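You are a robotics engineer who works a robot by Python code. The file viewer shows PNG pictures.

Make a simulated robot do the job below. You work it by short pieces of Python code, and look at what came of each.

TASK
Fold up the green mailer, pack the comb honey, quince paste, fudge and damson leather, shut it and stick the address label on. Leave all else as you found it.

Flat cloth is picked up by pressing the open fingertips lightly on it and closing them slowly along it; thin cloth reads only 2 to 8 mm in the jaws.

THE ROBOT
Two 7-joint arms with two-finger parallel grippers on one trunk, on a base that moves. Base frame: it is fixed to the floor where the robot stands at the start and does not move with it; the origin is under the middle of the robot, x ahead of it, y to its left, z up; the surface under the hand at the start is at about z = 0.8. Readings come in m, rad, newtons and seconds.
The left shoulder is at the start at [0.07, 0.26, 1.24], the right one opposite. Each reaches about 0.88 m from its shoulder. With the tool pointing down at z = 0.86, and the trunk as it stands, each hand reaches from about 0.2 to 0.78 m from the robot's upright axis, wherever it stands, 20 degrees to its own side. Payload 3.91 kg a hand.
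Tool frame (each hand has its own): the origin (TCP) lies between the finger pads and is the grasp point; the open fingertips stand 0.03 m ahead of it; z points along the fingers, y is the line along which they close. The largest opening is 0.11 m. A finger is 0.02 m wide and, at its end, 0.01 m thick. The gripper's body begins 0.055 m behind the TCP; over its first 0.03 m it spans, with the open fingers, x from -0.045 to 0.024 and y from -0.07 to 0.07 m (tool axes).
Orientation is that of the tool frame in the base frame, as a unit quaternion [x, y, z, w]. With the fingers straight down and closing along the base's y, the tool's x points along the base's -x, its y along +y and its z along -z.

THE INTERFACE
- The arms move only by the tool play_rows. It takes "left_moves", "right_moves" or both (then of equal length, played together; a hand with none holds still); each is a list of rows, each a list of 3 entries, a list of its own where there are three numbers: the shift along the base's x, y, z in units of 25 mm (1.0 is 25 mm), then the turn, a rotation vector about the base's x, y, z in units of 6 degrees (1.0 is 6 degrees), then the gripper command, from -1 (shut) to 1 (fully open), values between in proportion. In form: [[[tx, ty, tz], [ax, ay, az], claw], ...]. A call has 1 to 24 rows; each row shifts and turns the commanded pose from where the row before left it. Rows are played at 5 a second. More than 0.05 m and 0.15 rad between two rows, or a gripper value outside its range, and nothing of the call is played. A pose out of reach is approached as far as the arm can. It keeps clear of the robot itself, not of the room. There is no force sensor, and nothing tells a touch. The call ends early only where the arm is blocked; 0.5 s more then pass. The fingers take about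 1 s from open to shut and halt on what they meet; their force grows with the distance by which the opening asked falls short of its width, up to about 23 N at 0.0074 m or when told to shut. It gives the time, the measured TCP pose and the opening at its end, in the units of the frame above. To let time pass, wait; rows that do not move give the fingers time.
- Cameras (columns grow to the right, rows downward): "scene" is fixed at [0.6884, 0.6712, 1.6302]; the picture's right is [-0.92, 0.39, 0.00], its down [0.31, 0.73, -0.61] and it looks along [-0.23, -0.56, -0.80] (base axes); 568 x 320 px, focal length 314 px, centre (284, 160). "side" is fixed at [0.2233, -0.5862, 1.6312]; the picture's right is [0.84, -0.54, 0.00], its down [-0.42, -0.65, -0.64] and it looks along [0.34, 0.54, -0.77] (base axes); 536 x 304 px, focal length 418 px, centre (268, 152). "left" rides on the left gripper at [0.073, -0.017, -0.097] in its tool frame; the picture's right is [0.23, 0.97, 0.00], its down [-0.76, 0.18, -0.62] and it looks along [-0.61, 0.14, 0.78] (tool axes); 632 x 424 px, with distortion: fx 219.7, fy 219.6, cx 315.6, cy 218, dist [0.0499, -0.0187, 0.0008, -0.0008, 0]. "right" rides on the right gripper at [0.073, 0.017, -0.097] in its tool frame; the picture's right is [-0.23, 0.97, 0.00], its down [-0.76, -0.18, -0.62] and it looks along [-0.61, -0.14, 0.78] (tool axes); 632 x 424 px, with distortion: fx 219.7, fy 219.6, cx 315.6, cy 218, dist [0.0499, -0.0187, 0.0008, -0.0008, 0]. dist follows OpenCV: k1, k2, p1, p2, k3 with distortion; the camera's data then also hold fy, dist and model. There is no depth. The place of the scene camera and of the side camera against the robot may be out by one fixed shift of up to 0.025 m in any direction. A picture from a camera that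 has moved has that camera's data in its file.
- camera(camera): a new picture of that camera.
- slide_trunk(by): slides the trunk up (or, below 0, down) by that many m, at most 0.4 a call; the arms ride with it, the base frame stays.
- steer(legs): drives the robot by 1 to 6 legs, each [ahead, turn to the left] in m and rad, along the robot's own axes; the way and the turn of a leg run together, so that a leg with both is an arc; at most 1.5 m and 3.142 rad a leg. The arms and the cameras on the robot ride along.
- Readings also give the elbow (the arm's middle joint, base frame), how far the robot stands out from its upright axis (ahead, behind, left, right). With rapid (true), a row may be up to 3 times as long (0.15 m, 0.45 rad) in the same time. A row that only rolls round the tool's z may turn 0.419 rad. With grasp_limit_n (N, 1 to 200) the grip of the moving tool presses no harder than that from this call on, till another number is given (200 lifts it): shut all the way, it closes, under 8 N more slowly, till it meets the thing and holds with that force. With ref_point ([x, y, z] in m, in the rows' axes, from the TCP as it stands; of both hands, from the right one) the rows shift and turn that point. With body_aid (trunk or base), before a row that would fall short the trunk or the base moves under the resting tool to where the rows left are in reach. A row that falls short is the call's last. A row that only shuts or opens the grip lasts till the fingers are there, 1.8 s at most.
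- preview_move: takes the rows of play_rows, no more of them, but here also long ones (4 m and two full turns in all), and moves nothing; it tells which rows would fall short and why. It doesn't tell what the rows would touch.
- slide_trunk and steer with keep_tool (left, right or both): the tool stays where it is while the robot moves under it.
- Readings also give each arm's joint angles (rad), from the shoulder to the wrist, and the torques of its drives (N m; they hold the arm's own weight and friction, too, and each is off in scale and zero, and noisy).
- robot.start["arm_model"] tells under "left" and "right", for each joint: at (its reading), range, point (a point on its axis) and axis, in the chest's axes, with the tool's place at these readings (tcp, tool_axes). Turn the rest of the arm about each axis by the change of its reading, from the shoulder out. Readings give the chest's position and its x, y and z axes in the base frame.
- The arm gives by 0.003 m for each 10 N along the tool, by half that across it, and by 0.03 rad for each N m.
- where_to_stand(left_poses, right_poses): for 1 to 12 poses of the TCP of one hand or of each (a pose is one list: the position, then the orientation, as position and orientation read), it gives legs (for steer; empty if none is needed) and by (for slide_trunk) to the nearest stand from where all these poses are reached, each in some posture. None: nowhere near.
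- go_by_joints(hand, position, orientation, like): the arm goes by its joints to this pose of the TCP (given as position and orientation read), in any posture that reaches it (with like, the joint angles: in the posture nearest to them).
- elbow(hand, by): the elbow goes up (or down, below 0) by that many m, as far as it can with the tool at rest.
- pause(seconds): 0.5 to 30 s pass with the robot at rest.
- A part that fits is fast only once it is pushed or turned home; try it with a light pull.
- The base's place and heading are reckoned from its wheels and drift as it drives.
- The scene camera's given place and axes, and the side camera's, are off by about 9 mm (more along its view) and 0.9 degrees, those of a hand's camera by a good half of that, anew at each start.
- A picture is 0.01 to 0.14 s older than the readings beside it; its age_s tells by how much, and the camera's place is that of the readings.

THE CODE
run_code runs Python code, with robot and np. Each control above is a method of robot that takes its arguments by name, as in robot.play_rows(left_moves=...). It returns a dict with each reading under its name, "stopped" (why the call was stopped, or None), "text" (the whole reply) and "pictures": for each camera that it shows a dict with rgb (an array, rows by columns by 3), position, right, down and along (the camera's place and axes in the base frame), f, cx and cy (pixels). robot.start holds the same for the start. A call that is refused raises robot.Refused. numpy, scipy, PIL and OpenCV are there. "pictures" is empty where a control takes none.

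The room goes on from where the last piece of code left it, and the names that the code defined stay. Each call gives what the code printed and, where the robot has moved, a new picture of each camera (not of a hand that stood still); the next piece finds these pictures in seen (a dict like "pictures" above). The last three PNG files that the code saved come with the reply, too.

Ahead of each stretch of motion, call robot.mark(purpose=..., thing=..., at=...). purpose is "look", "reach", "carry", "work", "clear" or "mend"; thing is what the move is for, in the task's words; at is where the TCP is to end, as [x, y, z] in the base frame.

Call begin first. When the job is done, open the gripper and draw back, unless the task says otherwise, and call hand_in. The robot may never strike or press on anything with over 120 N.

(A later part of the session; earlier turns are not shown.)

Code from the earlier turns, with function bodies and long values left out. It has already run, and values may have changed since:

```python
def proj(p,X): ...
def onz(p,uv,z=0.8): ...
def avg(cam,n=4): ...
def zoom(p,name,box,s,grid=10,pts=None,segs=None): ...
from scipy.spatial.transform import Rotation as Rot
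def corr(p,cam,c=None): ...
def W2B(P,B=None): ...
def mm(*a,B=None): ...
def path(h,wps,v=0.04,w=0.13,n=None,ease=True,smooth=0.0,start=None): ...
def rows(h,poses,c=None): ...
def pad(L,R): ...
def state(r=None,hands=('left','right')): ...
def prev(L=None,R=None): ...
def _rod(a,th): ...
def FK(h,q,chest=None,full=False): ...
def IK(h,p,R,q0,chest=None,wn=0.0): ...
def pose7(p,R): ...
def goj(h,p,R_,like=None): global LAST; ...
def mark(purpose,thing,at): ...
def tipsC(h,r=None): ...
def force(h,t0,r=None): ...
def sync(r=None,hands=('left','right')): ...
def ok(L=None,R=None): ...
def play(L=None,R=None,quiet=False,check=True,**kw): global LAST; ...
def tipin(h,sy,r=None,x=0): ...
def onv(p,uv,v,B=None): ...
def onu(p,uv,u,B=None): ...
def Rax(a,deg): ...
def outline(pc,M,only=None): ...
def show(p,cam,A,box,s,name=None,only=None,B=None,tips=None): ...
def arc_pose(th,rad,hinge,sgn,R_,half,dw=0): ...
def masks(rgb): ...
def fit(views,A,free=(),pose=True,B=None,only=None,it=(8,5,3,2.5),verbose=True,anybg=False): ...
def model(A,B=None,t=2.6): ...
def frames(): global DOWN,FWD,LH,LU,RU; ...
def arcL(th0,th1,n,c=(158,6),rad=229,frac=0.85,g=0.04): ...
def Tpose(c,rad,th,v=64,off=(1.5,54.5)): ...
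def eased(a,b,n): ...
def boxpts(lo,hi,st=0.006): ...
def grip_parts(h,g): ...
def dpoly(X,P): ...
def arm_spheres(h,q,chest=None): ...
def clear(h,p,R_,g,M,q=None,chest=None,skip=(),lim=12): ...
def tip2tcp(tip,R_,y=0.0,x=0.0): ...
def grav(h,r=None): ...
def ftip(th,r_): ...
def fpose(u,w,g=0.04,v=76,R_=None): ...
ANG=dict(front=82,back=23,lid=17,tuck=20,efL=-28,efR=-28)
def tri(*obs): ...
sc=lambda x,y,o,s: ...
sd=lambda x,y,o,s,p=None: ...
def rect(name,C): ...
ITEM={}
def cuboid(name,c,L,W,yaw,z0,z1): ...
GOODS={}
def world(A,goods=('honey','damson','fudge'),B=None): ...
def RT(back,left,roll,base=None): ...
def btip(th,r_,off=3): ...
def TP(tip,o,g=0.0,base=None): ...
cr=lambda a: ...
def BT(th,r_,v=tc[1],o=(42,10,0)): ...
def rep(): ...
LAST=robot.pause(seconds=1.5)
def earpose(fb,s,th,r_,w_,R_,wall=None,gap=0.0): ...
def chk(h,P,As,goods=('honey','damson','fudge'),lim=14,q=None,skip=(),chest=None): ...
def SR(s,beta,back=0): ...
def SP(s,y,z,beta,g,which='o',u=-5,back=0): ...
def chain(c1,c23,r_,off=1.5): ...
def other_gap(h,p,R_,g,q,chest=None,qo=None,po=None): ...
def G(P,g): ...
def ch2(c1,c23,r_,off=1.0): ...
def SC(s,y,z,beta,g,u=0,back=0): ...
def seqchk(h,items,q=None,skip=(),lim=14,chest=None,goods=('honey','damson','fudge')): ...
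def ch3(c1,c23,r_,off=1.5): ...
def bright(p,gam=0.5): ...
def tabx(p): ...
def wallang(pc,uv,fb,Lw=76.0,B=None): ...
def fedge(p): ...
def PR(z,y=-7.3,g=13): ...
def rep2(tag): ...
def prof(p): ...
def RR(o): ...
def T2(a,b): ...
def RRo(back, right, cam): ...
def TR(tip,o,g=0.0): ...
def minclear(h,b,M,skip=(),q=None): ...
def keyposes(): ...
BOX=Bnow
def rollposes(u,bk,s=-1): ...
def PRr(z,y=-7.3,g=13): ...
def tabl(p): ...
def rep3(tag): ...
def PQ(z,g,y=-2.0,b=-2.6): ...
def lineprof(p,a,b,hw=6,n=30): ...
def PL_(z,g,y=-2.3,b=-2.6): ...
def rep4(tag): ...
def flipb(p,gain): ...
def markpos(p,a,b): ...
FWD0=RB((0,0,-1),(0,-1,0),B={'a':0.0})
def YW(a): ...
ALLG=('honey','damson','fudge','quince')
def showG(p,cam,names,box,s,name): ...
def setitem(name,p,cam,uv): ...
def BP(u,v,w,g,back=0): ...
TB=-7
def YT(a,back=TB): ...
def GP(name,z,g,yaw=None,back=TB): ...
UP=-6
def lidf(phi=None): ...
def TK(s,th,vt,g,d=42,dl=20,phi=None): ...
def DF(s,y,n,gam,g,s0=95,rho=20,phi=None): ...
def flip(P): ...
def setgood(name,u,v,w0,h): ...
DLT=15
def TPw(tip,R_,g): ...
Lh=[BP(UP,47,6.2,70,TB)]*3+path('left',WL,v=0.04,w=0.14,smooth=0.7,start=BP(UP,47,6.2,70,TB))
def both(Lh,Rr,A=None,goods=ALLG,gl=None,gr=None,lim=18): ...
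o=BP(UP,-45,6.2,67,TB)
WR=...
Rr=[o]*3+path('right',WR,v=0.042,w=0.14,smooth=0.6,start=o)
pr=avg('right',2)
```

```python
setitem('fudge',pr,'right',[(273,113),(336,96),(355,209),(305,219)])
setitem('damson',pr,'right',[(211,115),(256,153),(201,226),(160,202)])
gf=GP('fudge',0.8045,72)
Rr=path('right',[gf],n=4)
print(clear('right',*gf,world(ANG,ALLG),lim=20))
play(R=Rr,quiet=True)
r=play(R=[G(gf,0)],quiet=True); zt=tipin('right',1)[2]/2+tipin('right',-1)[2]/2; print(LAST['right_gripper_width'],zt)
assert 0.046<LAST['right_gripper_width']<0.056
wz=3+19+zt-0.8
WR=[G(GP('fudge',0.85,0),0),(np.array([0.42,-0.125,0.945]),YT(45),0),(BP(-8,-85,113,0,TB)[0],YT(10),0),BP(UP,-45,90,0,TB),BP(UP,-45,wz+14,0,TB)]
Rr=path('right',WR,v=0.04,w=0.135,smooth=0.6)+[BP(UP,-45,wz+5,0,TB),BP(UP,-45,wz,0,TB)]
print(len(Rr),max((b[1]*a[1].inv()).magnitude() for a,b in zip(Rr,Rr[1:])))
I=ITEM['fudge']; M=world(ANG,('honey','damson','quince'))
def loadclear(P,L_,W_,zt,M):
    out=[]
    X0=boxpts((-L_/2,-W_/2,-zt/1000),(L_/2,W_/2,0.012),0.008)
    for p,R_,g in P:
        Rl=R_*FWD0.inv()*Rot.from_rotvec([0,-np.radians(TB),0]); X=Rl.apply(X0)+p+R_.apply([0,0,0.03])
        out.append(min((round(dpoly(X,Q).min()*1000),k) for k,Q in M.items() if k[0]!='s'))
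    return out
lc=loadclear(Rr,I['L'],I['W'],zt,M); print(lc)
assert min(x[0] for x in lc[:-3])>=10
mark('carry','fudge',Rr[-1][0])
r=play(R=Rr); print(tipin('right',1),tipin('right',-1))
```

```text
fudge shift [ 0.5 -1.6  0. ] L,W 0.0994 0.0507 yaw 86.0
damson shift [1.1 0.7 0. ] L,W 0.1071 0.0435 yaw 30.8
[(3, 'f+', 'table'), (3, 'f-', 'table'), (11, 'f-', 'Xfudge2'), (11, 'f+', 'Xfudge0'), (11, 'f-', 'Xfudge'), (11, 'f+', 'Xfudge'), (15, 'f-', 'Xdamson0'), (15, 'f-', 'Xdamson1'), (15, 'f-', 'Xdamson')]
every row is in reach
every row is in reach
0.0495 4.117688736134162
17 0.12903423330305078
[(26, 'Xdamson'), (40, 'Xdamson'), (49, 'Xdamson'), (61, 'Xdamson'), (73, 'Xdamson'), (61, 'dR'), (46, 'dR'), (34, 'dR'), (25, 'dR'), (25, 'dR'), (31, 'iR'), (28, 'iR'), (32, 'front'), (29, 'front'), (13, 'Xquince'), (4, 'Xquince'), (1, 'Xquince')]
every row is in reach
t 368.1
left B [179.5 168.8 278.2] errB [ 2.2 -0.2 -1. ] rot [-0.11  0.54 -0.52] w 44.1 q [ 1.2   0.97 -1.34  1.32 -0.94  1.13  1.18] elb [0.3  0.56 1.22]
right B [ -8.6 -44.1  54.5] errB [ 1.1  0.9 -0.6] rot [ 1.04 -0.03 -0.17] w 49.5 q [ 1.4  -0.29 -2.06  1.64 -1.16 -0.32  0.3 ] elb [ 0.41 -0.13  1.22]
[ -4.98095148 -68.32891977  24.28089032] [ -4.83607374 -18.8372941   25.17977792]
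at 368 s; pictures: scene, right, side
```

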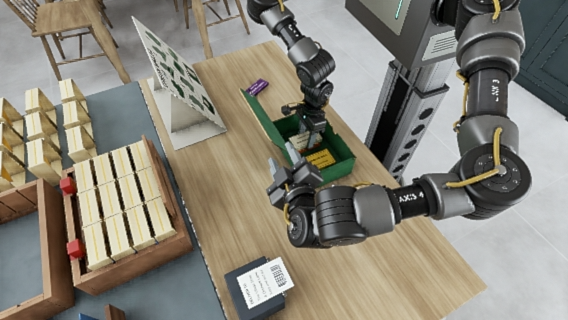

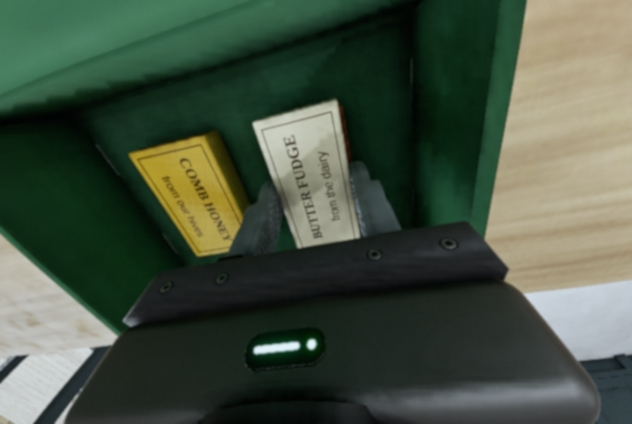

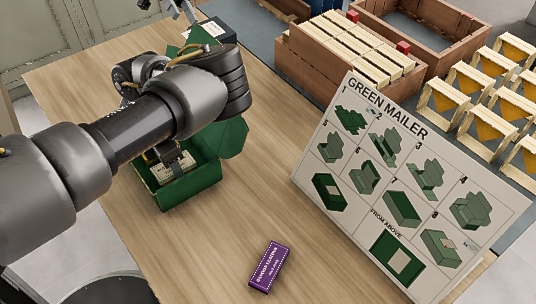

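```python
setgood('fudge',-5,-44,21,15)
o=BP(UP,-45,wz-1.5,63,TB)
gd=GP('damson',0.8042,66)
WR=[BP(UP,-45,62,63,TB),(BP(-10,-70,108,65,TB)[0],YT(7),0.065),(np.array([0.39,-0.10,0.94]),YT(18),0.066),GP('damson',0.845,66)]
Rr=[G(o,0)]+[o]*3+path('right',WR,v=0.04,w=0.14,smooth=0.6,start=o)
Rr+=path('right',[gd],n=3,start=Rr[-1])
mark('reach','damson leather',gd[0])
r=play(R=Rr,quiet=True)
r=play(R=[G(gd,0)]); zt=tipin('right',1)[2]/2+tipin('right',-1)[2]/2; print(LAST['right_gripper_width'],zt)
def BL(u,v,w,g,b,back=TB):
    R_=SR(-1,b,back); return (tip2tcp(mm(u,v,w),R_),R_,g/1000)
for b,v_ in((0,44),(2,46),(4,47)):
    P=path('right',[G(GP('damson',0.85,0),0),(np.array([0.39,-0.10,0.945]),YT(16),0),BL(-8,-60,112,0,b/2),BL(UP,20,95,0,b),BL(UP,v_,55,0,b),BL(UP,v_,28,0,b),BL(UP,v_,50,0,b),BL(0,1,50,0,2),BL(0,1,-5,0,2)],n=24)
    print(b,v_,ok(R=P))
```

```text
every row is in reach
every row is in reach
t 373.9
left B [179.4 168.9 278.2] errB [ 2.1 -0.1 -1. ] rot [-0.18  0.54 -0.37] w 44.1 q [ 1.2   0.97 -1.34  1.33 -0.93  1.13  1.19] elb [0.3  0.55 1.22]
right B [  35.6 -383.4   33.2] errB [ 0.5 -0.7 -0.8] rot [ 0.81  0.51 -0.11] w 44.5 q [ 1.41  0.68 -2.15  1.93 -0.84 -0.4  -0.96] elb [ 0.38 -0.48  1.23]
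0.0445 3.4225470809181036
right hand would fall short: row 18 (row 18: joint 2, 5 at its end (1 is at the shoulder); short by 0.019 m and 0.0 rad; another posture of the arm reaches the last pose; with body_aid the robot looks for a place from which the rows are in reach)
0 44 False
right hand would fall short: row 19 (row 19: the arm would meet the robot's body; short by 0.017 m and 0.0 rad; another posture of the arm reaches the last pose; with body_aid the robot looks for a place from which the rows are in reach)
2 46 False
every row is in reach
4 47 True
at 374 s; pictures: scene, right, side
```

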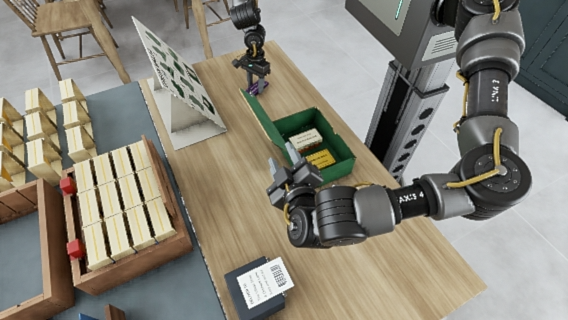

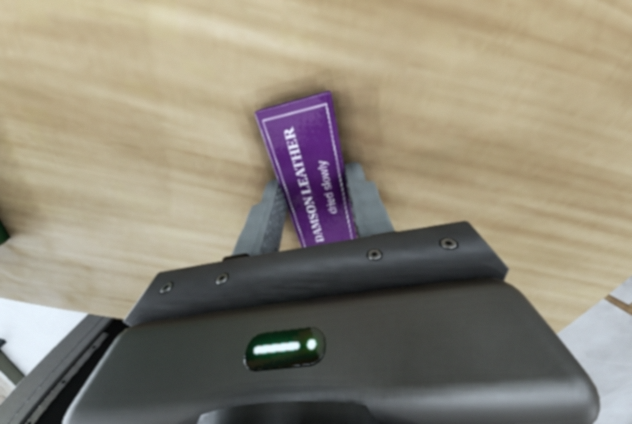

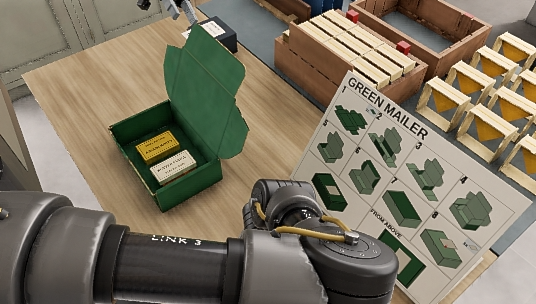

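```python
b=5; wz=29.0
WR=[G(GP('damson',0.85,0),0),(np.array([0.385,-0.11,0.945]),YT(16),0),BL(-8,-70,113,0,2),BL(UP,15,92,0,b),BL(UP,46,58,0,b),BL(UP,47,wz+12,0,b)]
Rr=path('right',WR,v=0.04,w=0.135,smooth=0.5)+[BL(UP,47,wz+4,0,b),BL(UP,47,wz,0,b)]
I=ITEM['damson']; lc=loadclear(Rr,I['L'],I['W'],zt,world(ANG,('honey','fudge','quince'))); print(lc)
assert min(x[0] for x in lc[:-3])>=10
mark('carry','damson leather',Rr[-1][0])
r=play(R=Rr); print(tipin('right',1),tipin('right',-1))
```

```text
[(123, 'card'), (131, 'card'), (137, 'dR'), (106, 'dR'), (78, 'dR'), (56, 'dR'), (43, 'dR'), (34, 'oR'), (32, 'iR'), (32, 'iR'), (36, 'front'), (31, 'front'), (27, 'front'), (25, 'front'), (11, 'Xhoney'), (3, 'Xhoney'), (0, 'Xhoney')]
every row is in reach
t 377.8
left B [179.4 168.6 278.3] errB [ 2.  -0.4 -0.9] rot [-0.11  0.56 -0.33] w 44.1 q [ 1.21  0.97 -1.35  1.33 -0.92  1.13  1.2 ] elb [0.29 0.56 1.22]
right B [-7.9 45.1 59.2] errB [1.8 0.7 0.5] rot [ 0.53 -0.17 -0.47] w 44.4 q [ 1.28 -0.41 -1.92  1.38 -1.21 -0.36  0.16] elb [ 0.39 -0.08  1.19]
[-4.29200719 25.88078973 27.43194026] [-3.94061655 70.07243273 31.713904  ]
at 378 s; pictures: scene, right, side
```

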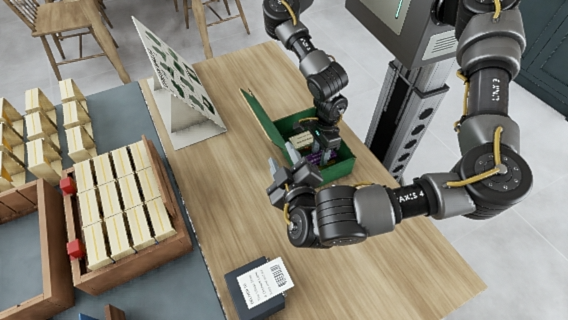

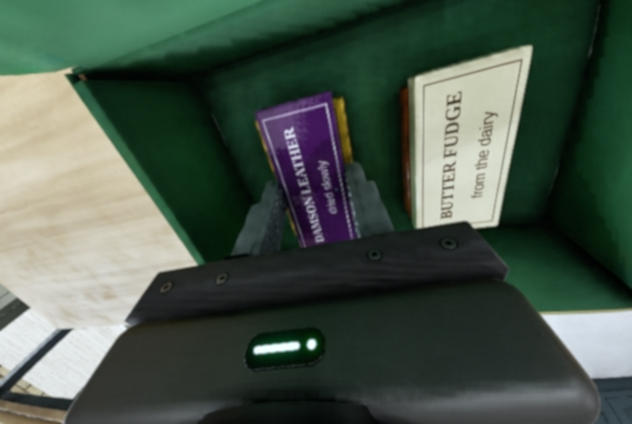

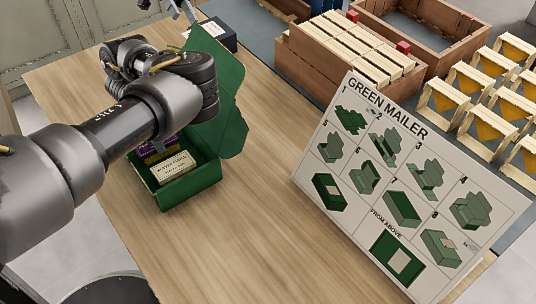

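```python
pr=avg('right',2); pcx=corr(pr,'right')
for n_,uv,w_ in(('honey',(343,97),24),('honey',(352,160),24),('quince',(402,90),21),('quince',(406,200),21),('fudge',(414,78),36),('fudge',(414,222),36)):
    print(n_,(W2B(onz(pcx,uv,0.8+w_/1000))*1000).round(1))
setgood('damson',-4,48,24,12)
o=BL(UP,47,wz-1.2,57,b)
Rr=[G(o,0)]+[o]*3+[BL(UP,46.5,37,57,b),BL(UP,45,50,57,b),BL(UP,34,56,30,b),BL(UP,18,56,0,4),BL(UP+2,4,55,0,3),BL(UP+2,2.5,52,0,2.5)]
mark('clear','damson leather',Rr[-1][0])
r=play(R=Rr,grasp_limit_n=200)
pr=avg('right',2); pcx=corr(pr,'right')
zoom(pr,'a.png',(120,20,520,260),2.5,grid=20,pts=[proj(pcx,mm(u_,v_,3)) for u_ in(-14,6) for v_ in(-5,10)],segs=outline(pcx,{k:list(GOODS[k].values())[0] for k in ALLG}))
```

```text
honey [42.7 18.9 24. ]
honey [ 4.3 19.4 24. ]
quince [ 37.9 -14.5  21. ]
quince [-34.7 -14.7  21. ]
fudge [ 43.1 -17.6  36. ]
fudge [-45.  -16.6  36. ]
every row is in reach
t 380.4
left B [178.5 170.4 277.6] errB [ 1.2  1.4 -1.6] rot [-0.11  0.54 -0.52] w 44.1 q [ 1.21  0.97 -1.35  1.33 -0.92  1.13  1.2 ] elb [0.29 0.56 1.22]
right B [-6.6  2.5 81. ] errB [ 1.1  1.3 -0.7] rot [ 1.07 -0.12 -0.24] w 0.0 q [ 1.33 -0.32 -1.88  1.55 -1.3  -0.36  0.24] elb [ 0.41 -0.11  1.21]
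at 380 s; pictures: scene, right, side, a.png
```

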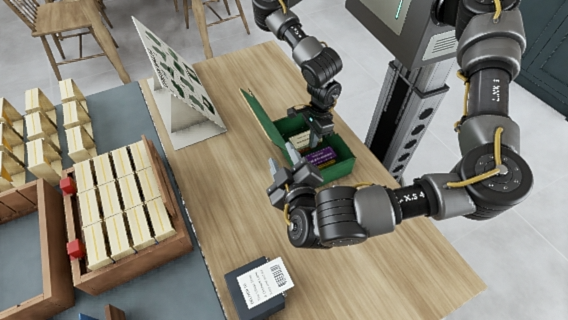

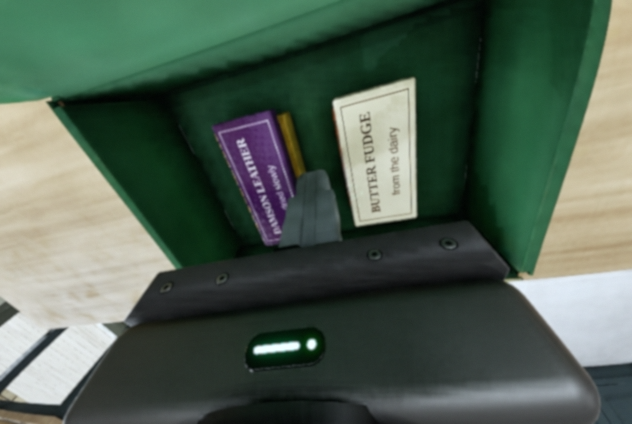

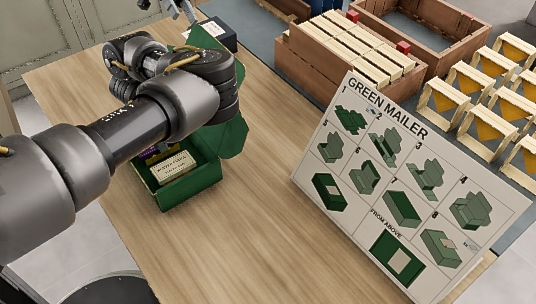

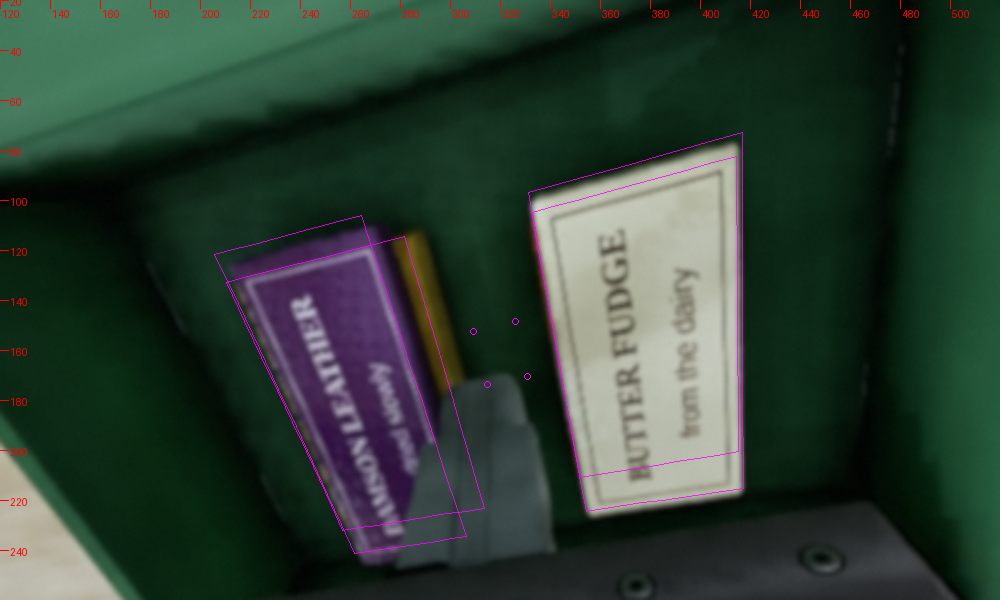

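```python
pl=avg('left',3); ps=avg('side',3); pc=avg('scene',3)
a1,b1=fit([('side',ps),('scene',pc)],ANG,free=['lid','dR','tuck','dL'],only=['oR','oL','back','front','lid','dR','tuck','dL'],it=(4,3,2.5))
show(pl,'left',ANG,(220,0,460,260),3.5,'a.png',only=['lid','tuck','dL','dR'],tips='left')
M=model(ANG); print((W2B(M['lid'][0])*1000).round(1),(W2B(M['lid'][1])*1000).round(1),(W2B(M['tuck'][3])*1000).round(1))
H,es,en=lidf(); print(H+159*es)
```

```text
n [104, 193] rms 0.8 dx [ 1.5  1.5 -0.1  0.2 -0.2  0.9 11.2] sd [0.3 0.4 0.2 0.2 0.7 0.6 5.8] {'front': 85.5, 'back': np.float64(90.1), 'lid': np.float64(-20.9), 'tuck': np.float64(-15.1), 'efL': 90, 'efR': 90, 'dL': np.float64(9.6), 'dR': np.float64(-1.1), 'ebL': 90, 'ebR': 90, 'oL': 90, 'iL': 180, 'oR': 90, 'iR': 180} [0.3701 0.1192 0.8   ] 3.65
[  80.9 -114.    79.6] [ 137.9 -114.   228. ] [180.1 -90.  283.9]
[138.03361103   0.         227.01889102]
at 380 s; pictures: a.png
```

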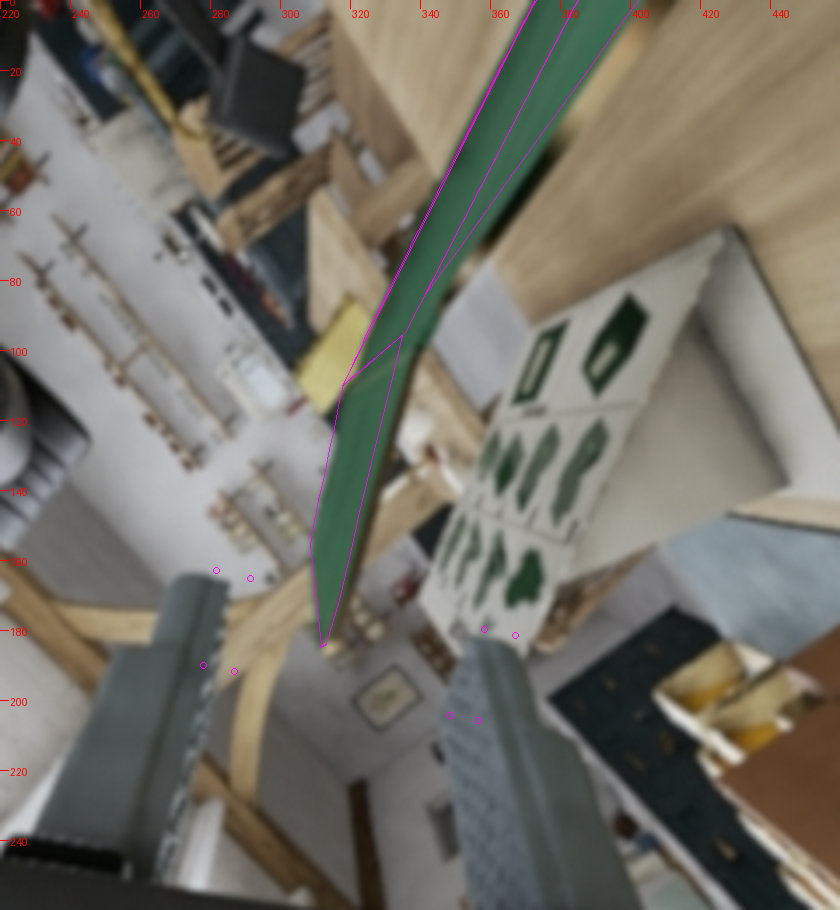

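```python
BOX.update({'c':(BOX['c']+b1['c'])/2,'a':(BOX['a']+b1['a'])/2}); frames(); ANG.update(tuck=-15.5,dL=-1,dR=-1)
holdR=BL(UP+2,2.0,-5.3,0,2.0)
Rr=path('right',[BL(UP+2,2.0,12,0,2.0)],n=4)+[BL(UP+2,2.0,4,0,2.0),BL(UP+2,2.0,-1.5,0,2.0),holdR]
pinT=flip(TK(1,-15.5,80,20,dl=DLT))
Lh=path('left',[pinT],n=5)+[G(pinT,6),G(pinT,0)]
arc=[flip(TK(1,t,80,0,dl=DLT)) for t in eased(-15.5,103,18)]
ql=LAST['left_joint angles']; qr,_,_,_=IK('right',holdR[0],holdR[1],LAST['right_joint angles'])
for t,P_ in list(zip(eased(-15.5,103,18),arc))[::3]+[(103,arc[-1])]:
    ql,e,m,el=IK('left',P_[0],P_[1],ql); print(round(t),ql.round(2),other_gap('left',*P_,ql,None,qr,holdR),[c for c in clear('left',*P_,world(dict(ANG,tuck=t),()),ql,lim=25) if c[2]!='tuck'])
print(clear('right',*holdR,world(dict(ANG,tuck=103),ALLG),qr,lim=25))
mark('reach','green mailer: tuck flap',pinT[0])
r=play(L=Lh+[Lh[-1]],R=Rr+[Rr[-1]],grasp_limit_n=200)
```

```text
-12 [ 1.23  0.98 -1.53  1.55 -0.46  0.97  1.46] 110 []
9 [ 1.17  1.07 -1.45  1.71 -0.44  0.8   1.16] 97 []
30 [ 1.01  1.13 -1.27  1.84 -0.44  0.65  0.82] 84 []
51 [ 0.68  1.14 -0.91  1.94 -0.49  0.53  0.43] 74 []
72 [ 0.38  1.08 -0.6   1.98 -0.53  0.47  0.02] 67 []
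93 [ 0.2   1.01 -0.45  1.98 -0.52  0.48 -0.41] 67 []
103 [ 0.16  0.98 -0.43  1.95 -0.49  0.51 -0.63] 67 []
[(-7, 'f+', 'table'), (-7, 'f-', 'table'), (0, 'f+', 'base'), (0, 'f-', 'base'), (3, 'f-', 'Xhoney0'), (3, 'f-', 'Xhoney'), (6, 'f+', 'Xfudge2'), (6, 'f+', 'Xquince'), (6, 'f+', 'Xquince2'), (6, 'f+', 'Xfudge'), (10, 'f-', 'Xdamson0'), (10, 'f-', 'Xdamson'), (14, 'J5', 'tuck'), (14, 'cam', 'lid'), (16, 'f+', 'Xhoney0'), (17, 'f+', 'Xhoney'), (20, 'f-', 'Xfudge2'), (20, 'f-', 'Xfudge'), (20, 'f-', 'Xquince'), (20, 'f-', 'Xquince2'), (24, 'f+', 'Xdamson0'), (24, 'f+', 'Xdamson')]
every row is in reach
t 382.0
left B [165.7 109.6 268.1] errB [-1.6  0.6  1.5] rot [-0.09  0.23 -0.38] w 2.5 q [ 1.08  0.92 -1.21  1.47 -0.83  0.96  1.31] elb [0.29 0.54 1.19]
right B [-6.7  1.5 33.8] errB [0.9 0.6 9.3] rot [ 1.01  0.02 -0.32] w 0.0 q [ 1.24 -0.34 -1.96  1.42 -1.21 -0.39  0.13] elb [ 0.39 -0.11  1.17]
at 382 s; pictures: scene, right, left, side
```

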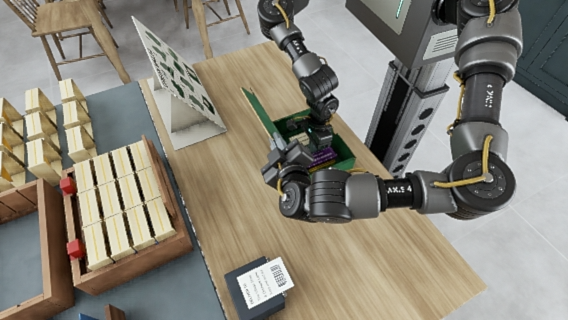

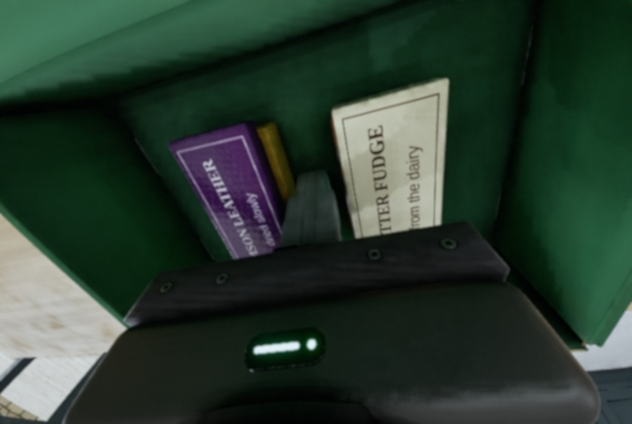

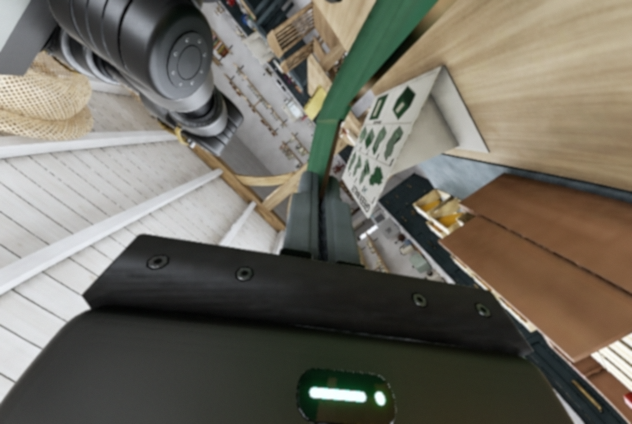

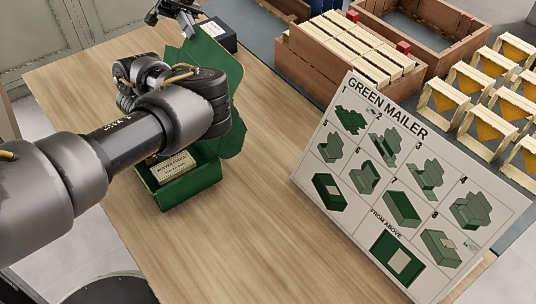

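```python
ths=eased(-15.5,103,18); phs=eased(69,66,18)
arc=[flip(TK(1,t,80,0,dl=DLT,phi=f)) for t,f in zip(ths,phs)]
mark('work','green mailer: tuck flap',arc[-1][0])
r=play(L=arc+[arc[-1]]*2)
pl=avg('left',2); ps=avg('side',2); pc=avg('scene',2)
A=dict(ANG,tuck=103,lid=-24)
show(pl,'left',A,(100,0,632,300),1.9,'a.png',only=['lid','tuck','dL','dR'],tips='left')
show(pc,'scene',A,(220,60,380,220),5,'b.png')
```

```text
every row is in reach
t 386.8
left B [ 98.  109.1 234.5] errB [0.6 0.1 1.3] rot [0.44 0.37 0.12] w 2.5 q [ 0.65  1.18 -1.24  1.94  0.02  0.53 -0.42] elb [0.18 0.6  1.17]
right B [-6.7  1.5 33.8] errB [0.9 0.6 9.3] rot [ 1.01  0.02 -0.32] w 0.0 q [ 1.24 -0.34 -1.96  1.41 -1.21 -0.39  0.13] elb [ 0.39 -0.11  1.17]
at 387 s; pictures: scene, left, side, a.png, b.png
```

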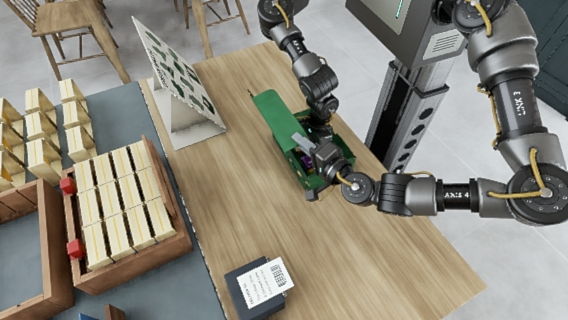

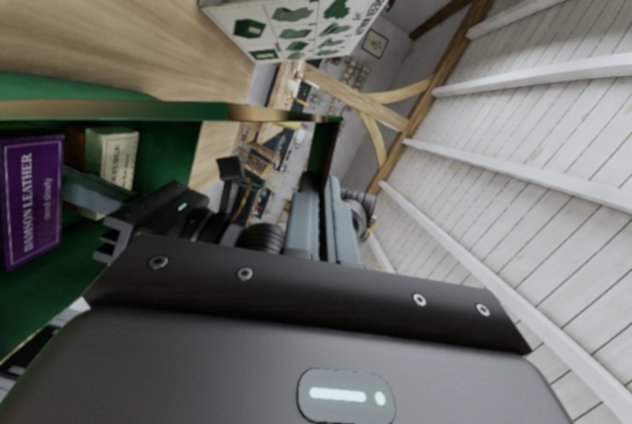

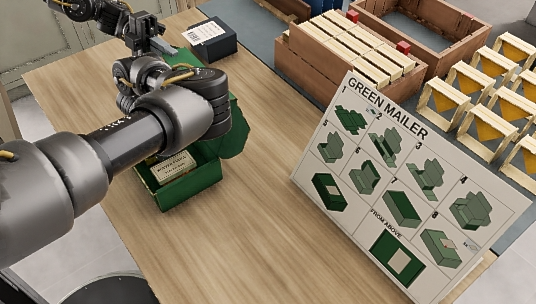

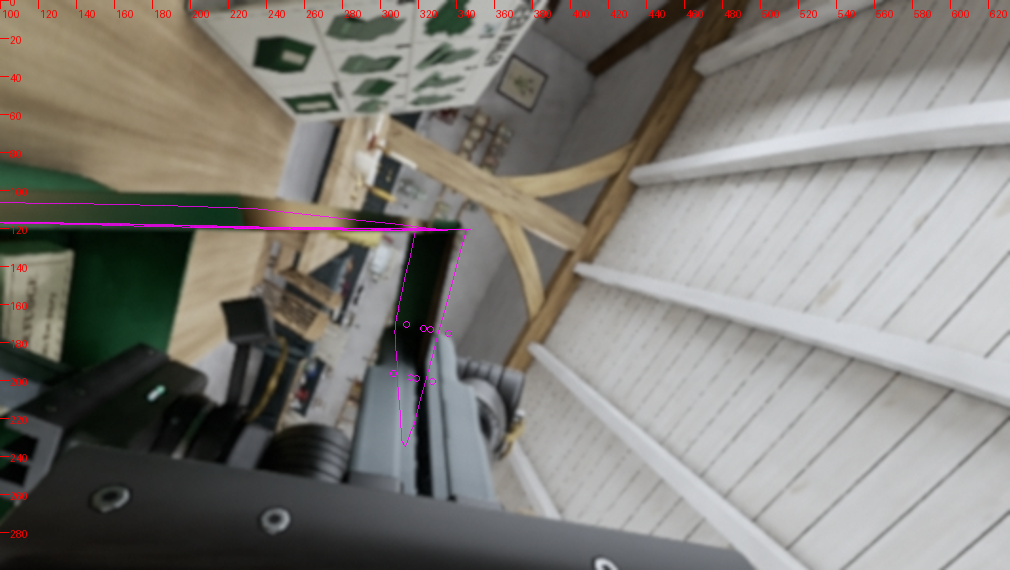

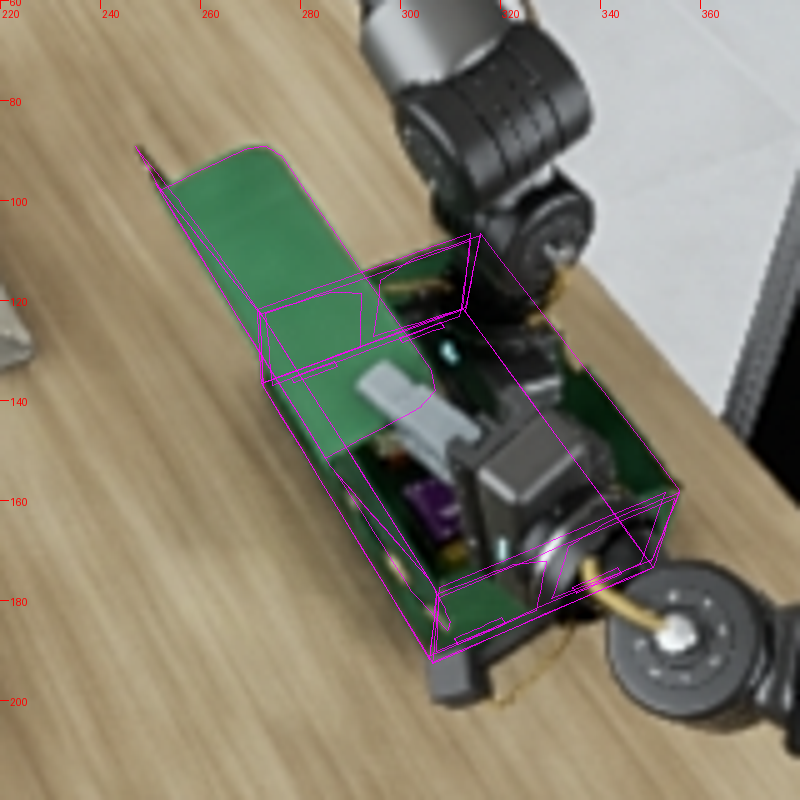

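```python
def DFc(s,th,r_,gam,g=None,s0=95,rho=22,phi=None,gap=0.0):
    t=np.radians(th); ga=np.radians(gam); no=np.array([np.sin(t),-np.cos(t)])
    X=r_*np.array([np.cos(t),np.sin(t)])+(1.5+gap)*no
    c=np.array([np.sin(ga),np.cos(ga)]); tt=np.array([-np.cos(ga),np.sin(ga)]); e=10*np.sin(np.radians(rho))
    K=np.array([a*c+b*tt for a in(0,7) for b in(-e,e)]); wgt=np.exp(-(K@no)/1.0); k=(K*wgt[:,None]).sum(0)/wgt.sum()
    P=X-k+no*(k@no-(K@no).min())
    if g is None: g=(P[1]+2+e*np.sin(ga))/np.cos(ga)
    return flip(DF(s,P[0],P[1],gam,g,s0,rho,phi))
def flaparc(s,phi0,g0=15):
    K=[(0,52,g0,54,0),(12,52,g0,54,1.5),(25,51,g0,54,3),(38,50,g0,54,3),(51,50,g0,54,3),(64,50,g0,54,2),(77,50,g0,54,1),(90,49,g0,None,0),(103,48,g0-1,None,0),(116,46,g0-3,None,0),(129,44,g0-5,None,0),(141,42,8,None,0),(152,41,6,None,0),(161,40,4,None,0),(168,39,2,None,0)]
    return [(DFc(s,th,r_,ga,g,phi=phi0+dp),th,phi0+dp) for th,r_,ga,g,dp in K]
ANG.update(tuck=47,lid=-21.5)
PH=ANG['back']+ANG['lid']
back=[flip(TK(1,t,80,0,dl=DLT,phi=f)) for t,f in zip(eased(103,49,8),eased(66,68,8))]
o=G(back[-1],28)
W=[flip(TK(1,47,130,32,dl=DLT,phi=68)),flip(DF(1,56,-14,8,46,s0=185,rho=20)),DFc(1,0,54,15,54,s0=150,gap=12),DFc(1,0,53,15,54,gap=9)]
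Lh=back+[o,o]+path('left',W,v=0.024,w=0.12,smooth=0.5,start=o); print(len(Lh))
q=seqchk('left',[(p_,{}) for p_ in Lh[9:]],lim=20,goods=())
FA=flaparc(1,PH)
q=seqchk('left',[(p_,dict(dL=th,lid=f-ANG['back'])) for p_,th,f in FA],q=q,lim=14,goods=())
```

```text
24
[122.  80. 263.] 28 [ 0.76  1.14 -1.    1.91 -0.47  0.55  0.49] 0.0 gap 74 [(13, 'f+', 'tuck'), (14, 'f-', 'tuck')]
[121.  91. 266.] 29 [ 0.76  1.17 -1.    1.9  -0.46  0.59  0.49] 0.0 gap 81 [(14, 'f-', 'tuck'), (14, 'f+', 'tuck')]
[119. 114. 272.] 31 [ 0.79  1.22 -1.03  1.89 -0.45  0.65  0.51] 0.0 gap 97 [(16, 'f-', 'tuck'), (17, 'f+', 'tuck')]
[121. 131. 273.] 33 [ 0.89  1.25 -1.15  1.85 -0.43  0.72  0.55] 0.0 gap 111 []
[130. 137. 268.] 35 [ 1.07  1.22 -1.35  1.77 -0.43  0.8   0.64] 0.0 gap 121 []
[139. 142. 262.] 37 [ 1.18  1.18 -1.47  1.68 -0.47  0.88  0.71] 0.0 gap 130 []
[149. 147. 256.] 39 [ 1.26  1.13 -1.56  1.58 -0.51  0.97  0.77] 0.0 gap 140 []
[158. 153. 251.] 41 [ 1.32  1.07 -1.65  1.47 -0.56  1.06  0.81] 0.0 gap 150 []
[168. 158. 245.] 43 [ 1.38  1.01 -1.73  1.35 -0.61  1.17  0.85] 0.0 gap 161 []
[177. 164. 240.] 45 [ 1.42  0.93 -1.83  1.22 -0.65  1.29  0.87] 0.0 gap 171 []
[182. 165. 228.] 48 [ 1.45  0.84 -1.95  1.09 -0.64  1.42  0.87] 0.0 gap 178 []
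[179. 163. 205.] 53 [ 1.43  0.76 -2.08  0.99 -0.46  1.53  0.91] 0.0 gap 181 [(18, 'f-', 'dL')]
[172. 162. 183.] 54 [ 1.39  0.74 -2.09  0.97 -0.44  1.53  0.89] 0.0 gap 184 [(13, 'f-', 'dL')]
[162. 161. 162.] 54 [ 1.35  0.74 -2.09  0.96 -0.47  1.52  0.83] 0.0 gap 174 [(10, 'f-', 'dL')]
[157. 161. 151.] 54 [ 1.33  0.73 -2.08  0.95 -0.48  1.51  0.8 ] 0.0 gap 167 [(9, 'f-', 'dL')]
[149. 160. 154.] 54 [ 1.33  0.75 -2.05  0.99 -0.59  1.48  0.72] 0.0 gap 162 [(2, 'f-', 'dL')]
[136. 160. 160.] 54 [ 1.34  0.8  -2.    1.08 -0.7   1.41  0.63] 0.0 gap 154 [(2, 'f-', 'dL')]
[124. 156. 164.] 54 [ 1.33  0.85 -1.94  1.18 -0.73  1.33  0.61] 0.0 gap 145 [(2, 'f-', 'dL')]
[115. 149. 167.] 54 [ 1.32  0.88 -1.9   1.25 -0.72  1.28  0.64] 0.0 gap 136 [(2, 'f-', 'dL')]
[107. 142. 170.] 54 [ 1.3   0.91 -1.86  1.31 -0.71  1.23  0.68] 0.0 gap 127 [(2, 'f-', 'dL')]
[102. 133. 172.] 54 [ 1.29  0.91 -1.84  1.35 -0.69  1.21  0.72] 0.0 gap 118 [(2, 'f-', 'dL')]
[ 97. 123. 174.] 54 [ 1.27  0.92 -1.81  1.39 -0.68  1.18  0.77] 0.0 gap 107 [(2, 'f-', 'dL'), (7, 'f+', 'lid'), (7, 'f+', 'dL')]
[ 95. 112. 175.] 52 [ 1.26  0.91 -1.79  1.41 -0.66  1.16  0.81] 0.0 gap 99 [(2, 'f-', 'dL'), (2, 'f+', 'lid'), (5, 'f+', 'dL')]
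[ 96. 102. 175.] 50 [ 1.24  0.92 -1.76  1.44 -0.64  1.12  0.85] 0.0 gap 92 [(1, 'f-', 'dL'), (2, 'f+', 'lid'), (8, 'f+', 'dL')]
[ 98.  94. 174.] 45 [ 1.22  0.93 -1.72  1.47 -0.61  1.06  0.9 ] 0.0 gap 90 [(1, 'f-', 'dL'), (2, 'f+', 'lid'), (8, 'f+', 'dL')]
[101.  88. 173.] 38 [ 1.19  0.94 -1.69  1.5  -0.59  1.01  0.95] 0.0 gap 91 [(1, 'f-', 'dL'), (2, 'f+', 'lid'), (8, 'f+', 'dL')]
[104.  84. 172.] 30 [ 1.18  0.94 -1.66  1.52 -0.57  0.96  0.98] 0.0 gap 91 [(1, 'f-', 'dL'), (2, 'f+', 'lid'), (7, 'f+', 'dL')]
[107.  81. 170.] 23 [ 1.16  0.95 -1.63  1.54 -0.55  0.92  1.02] 0.0 gap 90 [(1, 'f-', 'dL'), (2, 'f+', 'lid'), (6, 'f+', 'dL')]
[110.  79. 169.] 17 [ 1.14  0.96 -1.61  1.56 -0.54  0.87  1.05] 0.0 gap 88 [(1, 'f-', 'dL'), (2, 'f+', 'lid'), (5, 'f+', 'dL'), (12, 'f-', 'lid')]
[112.  78. 168.] 12 [ 1.13  0.98 -1.59  1.59 -0.53  0.83  1.07] 0.0 gap 88 [(1, 'f-', 'dL'), (2, 'f+', 'lid'), (4, 'f+', 'dL'), (8, 'f-', 'lid')]
at 387 s; pictures: none, as the robot has not moved
```

```python
mark('reach','green mailer: left dust flap',Lh[-1][0])
r=play(L=Lh)
pl=avg('left',2); ps=avg('side',2); pc=avg('scene',2)
a1,b1=fit([('side',ps),('scene',pc)],ANG,free=['lid','dR','tuck'],only=['oR','oL','back','front','lid','dR','tuck'],it=(8,5,3))
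show(pl,'left',a1,(100,0,632,300),1.9,'a.png',only=['lid','tuck','dL','dR'],tips='left')
show(pc,'scene',a1,(220,60,380,220),5,'b.png')
```

```text
every row is in reach
t 392.9
left B [166.4 188.  159.9] errB [-1.4  0.2  1.2] rot [ 0.12  0.31 -0.75] w 53.2 q [ 1.34  0.65 -2.11  0.83 -0.84  1.59  0.46] elb [0.37 0.47 1.21]
right B [-6.7  1.5 33.8] errB [0.9 0.6 9.3] rot [ 1.01  0.02 -0.32] w 0.0 q [ 1.24 -0.34 -1.96  1.42 -1.21 -0.39  0.13] elb [ 0.39 -0.11  1.18]
n [118, 208] rms 0.84 dx [-0.1  0.1 -0.1 -1.1  4.7  0.4] sd [0.3 0.3 0.2 0.1 0.7 0.7] {'front': 85.5, 'back': np.float64(90.1), 'lid': np.float64(-22.6), 'tuck': np.float64(47.4), 'efL': 90, 'efR': 90, 'dL': -1, 'dR': np.float64(3.7), 'ebL': 90, 'ebR': 90, 'oL': 90, 'iL': 180, 'oR': 90, 'iR': 180} [0.3694 0.1185 0.8   ] 3.62
at 393 s; pictures: scene, left, side, a.png, b.png
```

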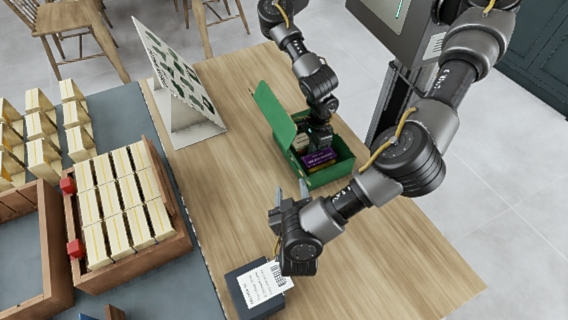

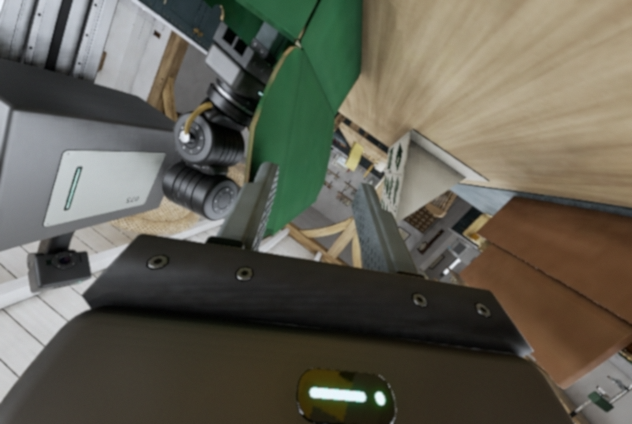

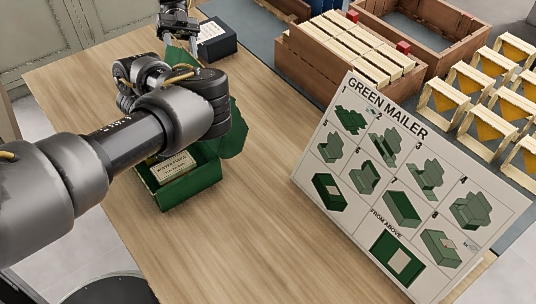

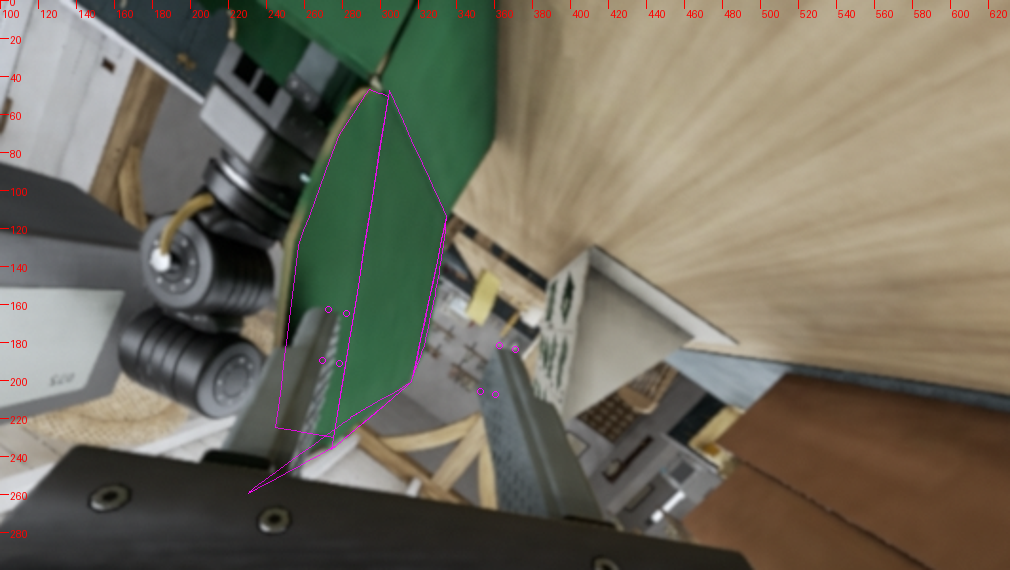

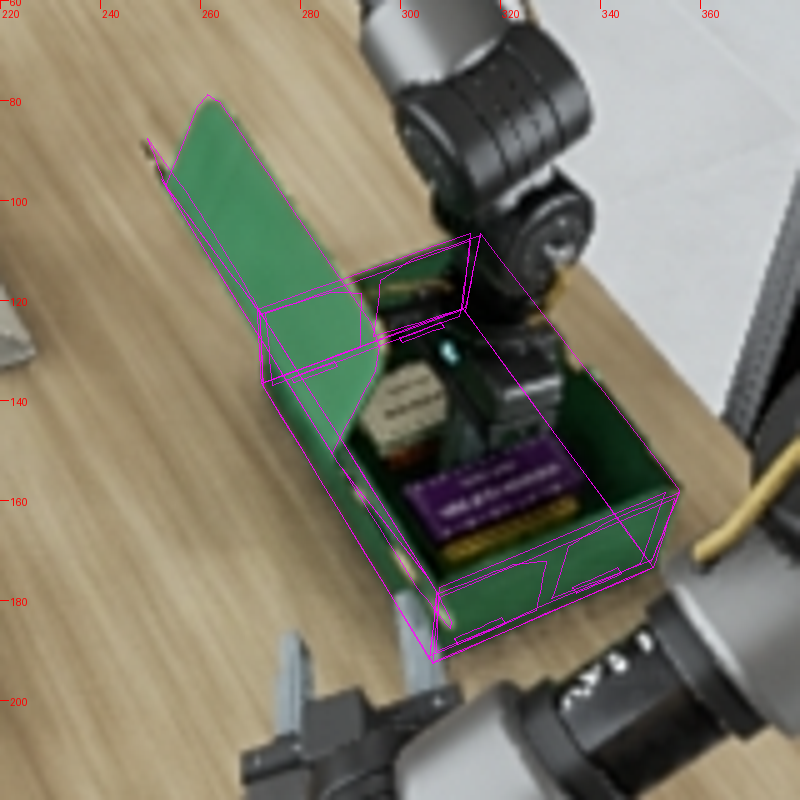

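```python
ANG.update(lid=-22.4,tuck=47); PH=ANG['back']+ANG['lid']
FA=flaparc(1,PH)
Lh=[f[0] for f in FA[:8]]
mark('work','green mailer: left dust flap',FA[-1][0][0])
r=play(L=Lh)
pl=avg('left',2); pc=avg('scene',2)
A=dict(ANG,dL=90)
show(pl,'left',A,(100,0,632,300),1.9,'a.png',only=['lid','tuck','dL','dR'],tips='left')
show(pc,'scene',A,(220,60,380,220),5,'b.png',tips='left')
```

```text
every row is in reach
t 395.0
left B [106.9 142.5 183.7] errB [-0.7  3.2  1.2] rot [ 0.13  0.31 -1.08] w 52.2 q [ 1.18  0.87 -1.6   1.31 -1.01  1.15  0.59] elb [0.32 0.53 1.19]
right B [-6.7  1.6 33.8] errB [0.9 0.7 9.3] rot [ 0.89  0.14 -0.21] w 0.0 q [ 1.24 -0.34 -1.96  1.42 -1.22 -0.39  0.13] elb [ 0.4  -0.11  1.18]
at 395 s; pictures: scene, left, side, a.png, b.png
```

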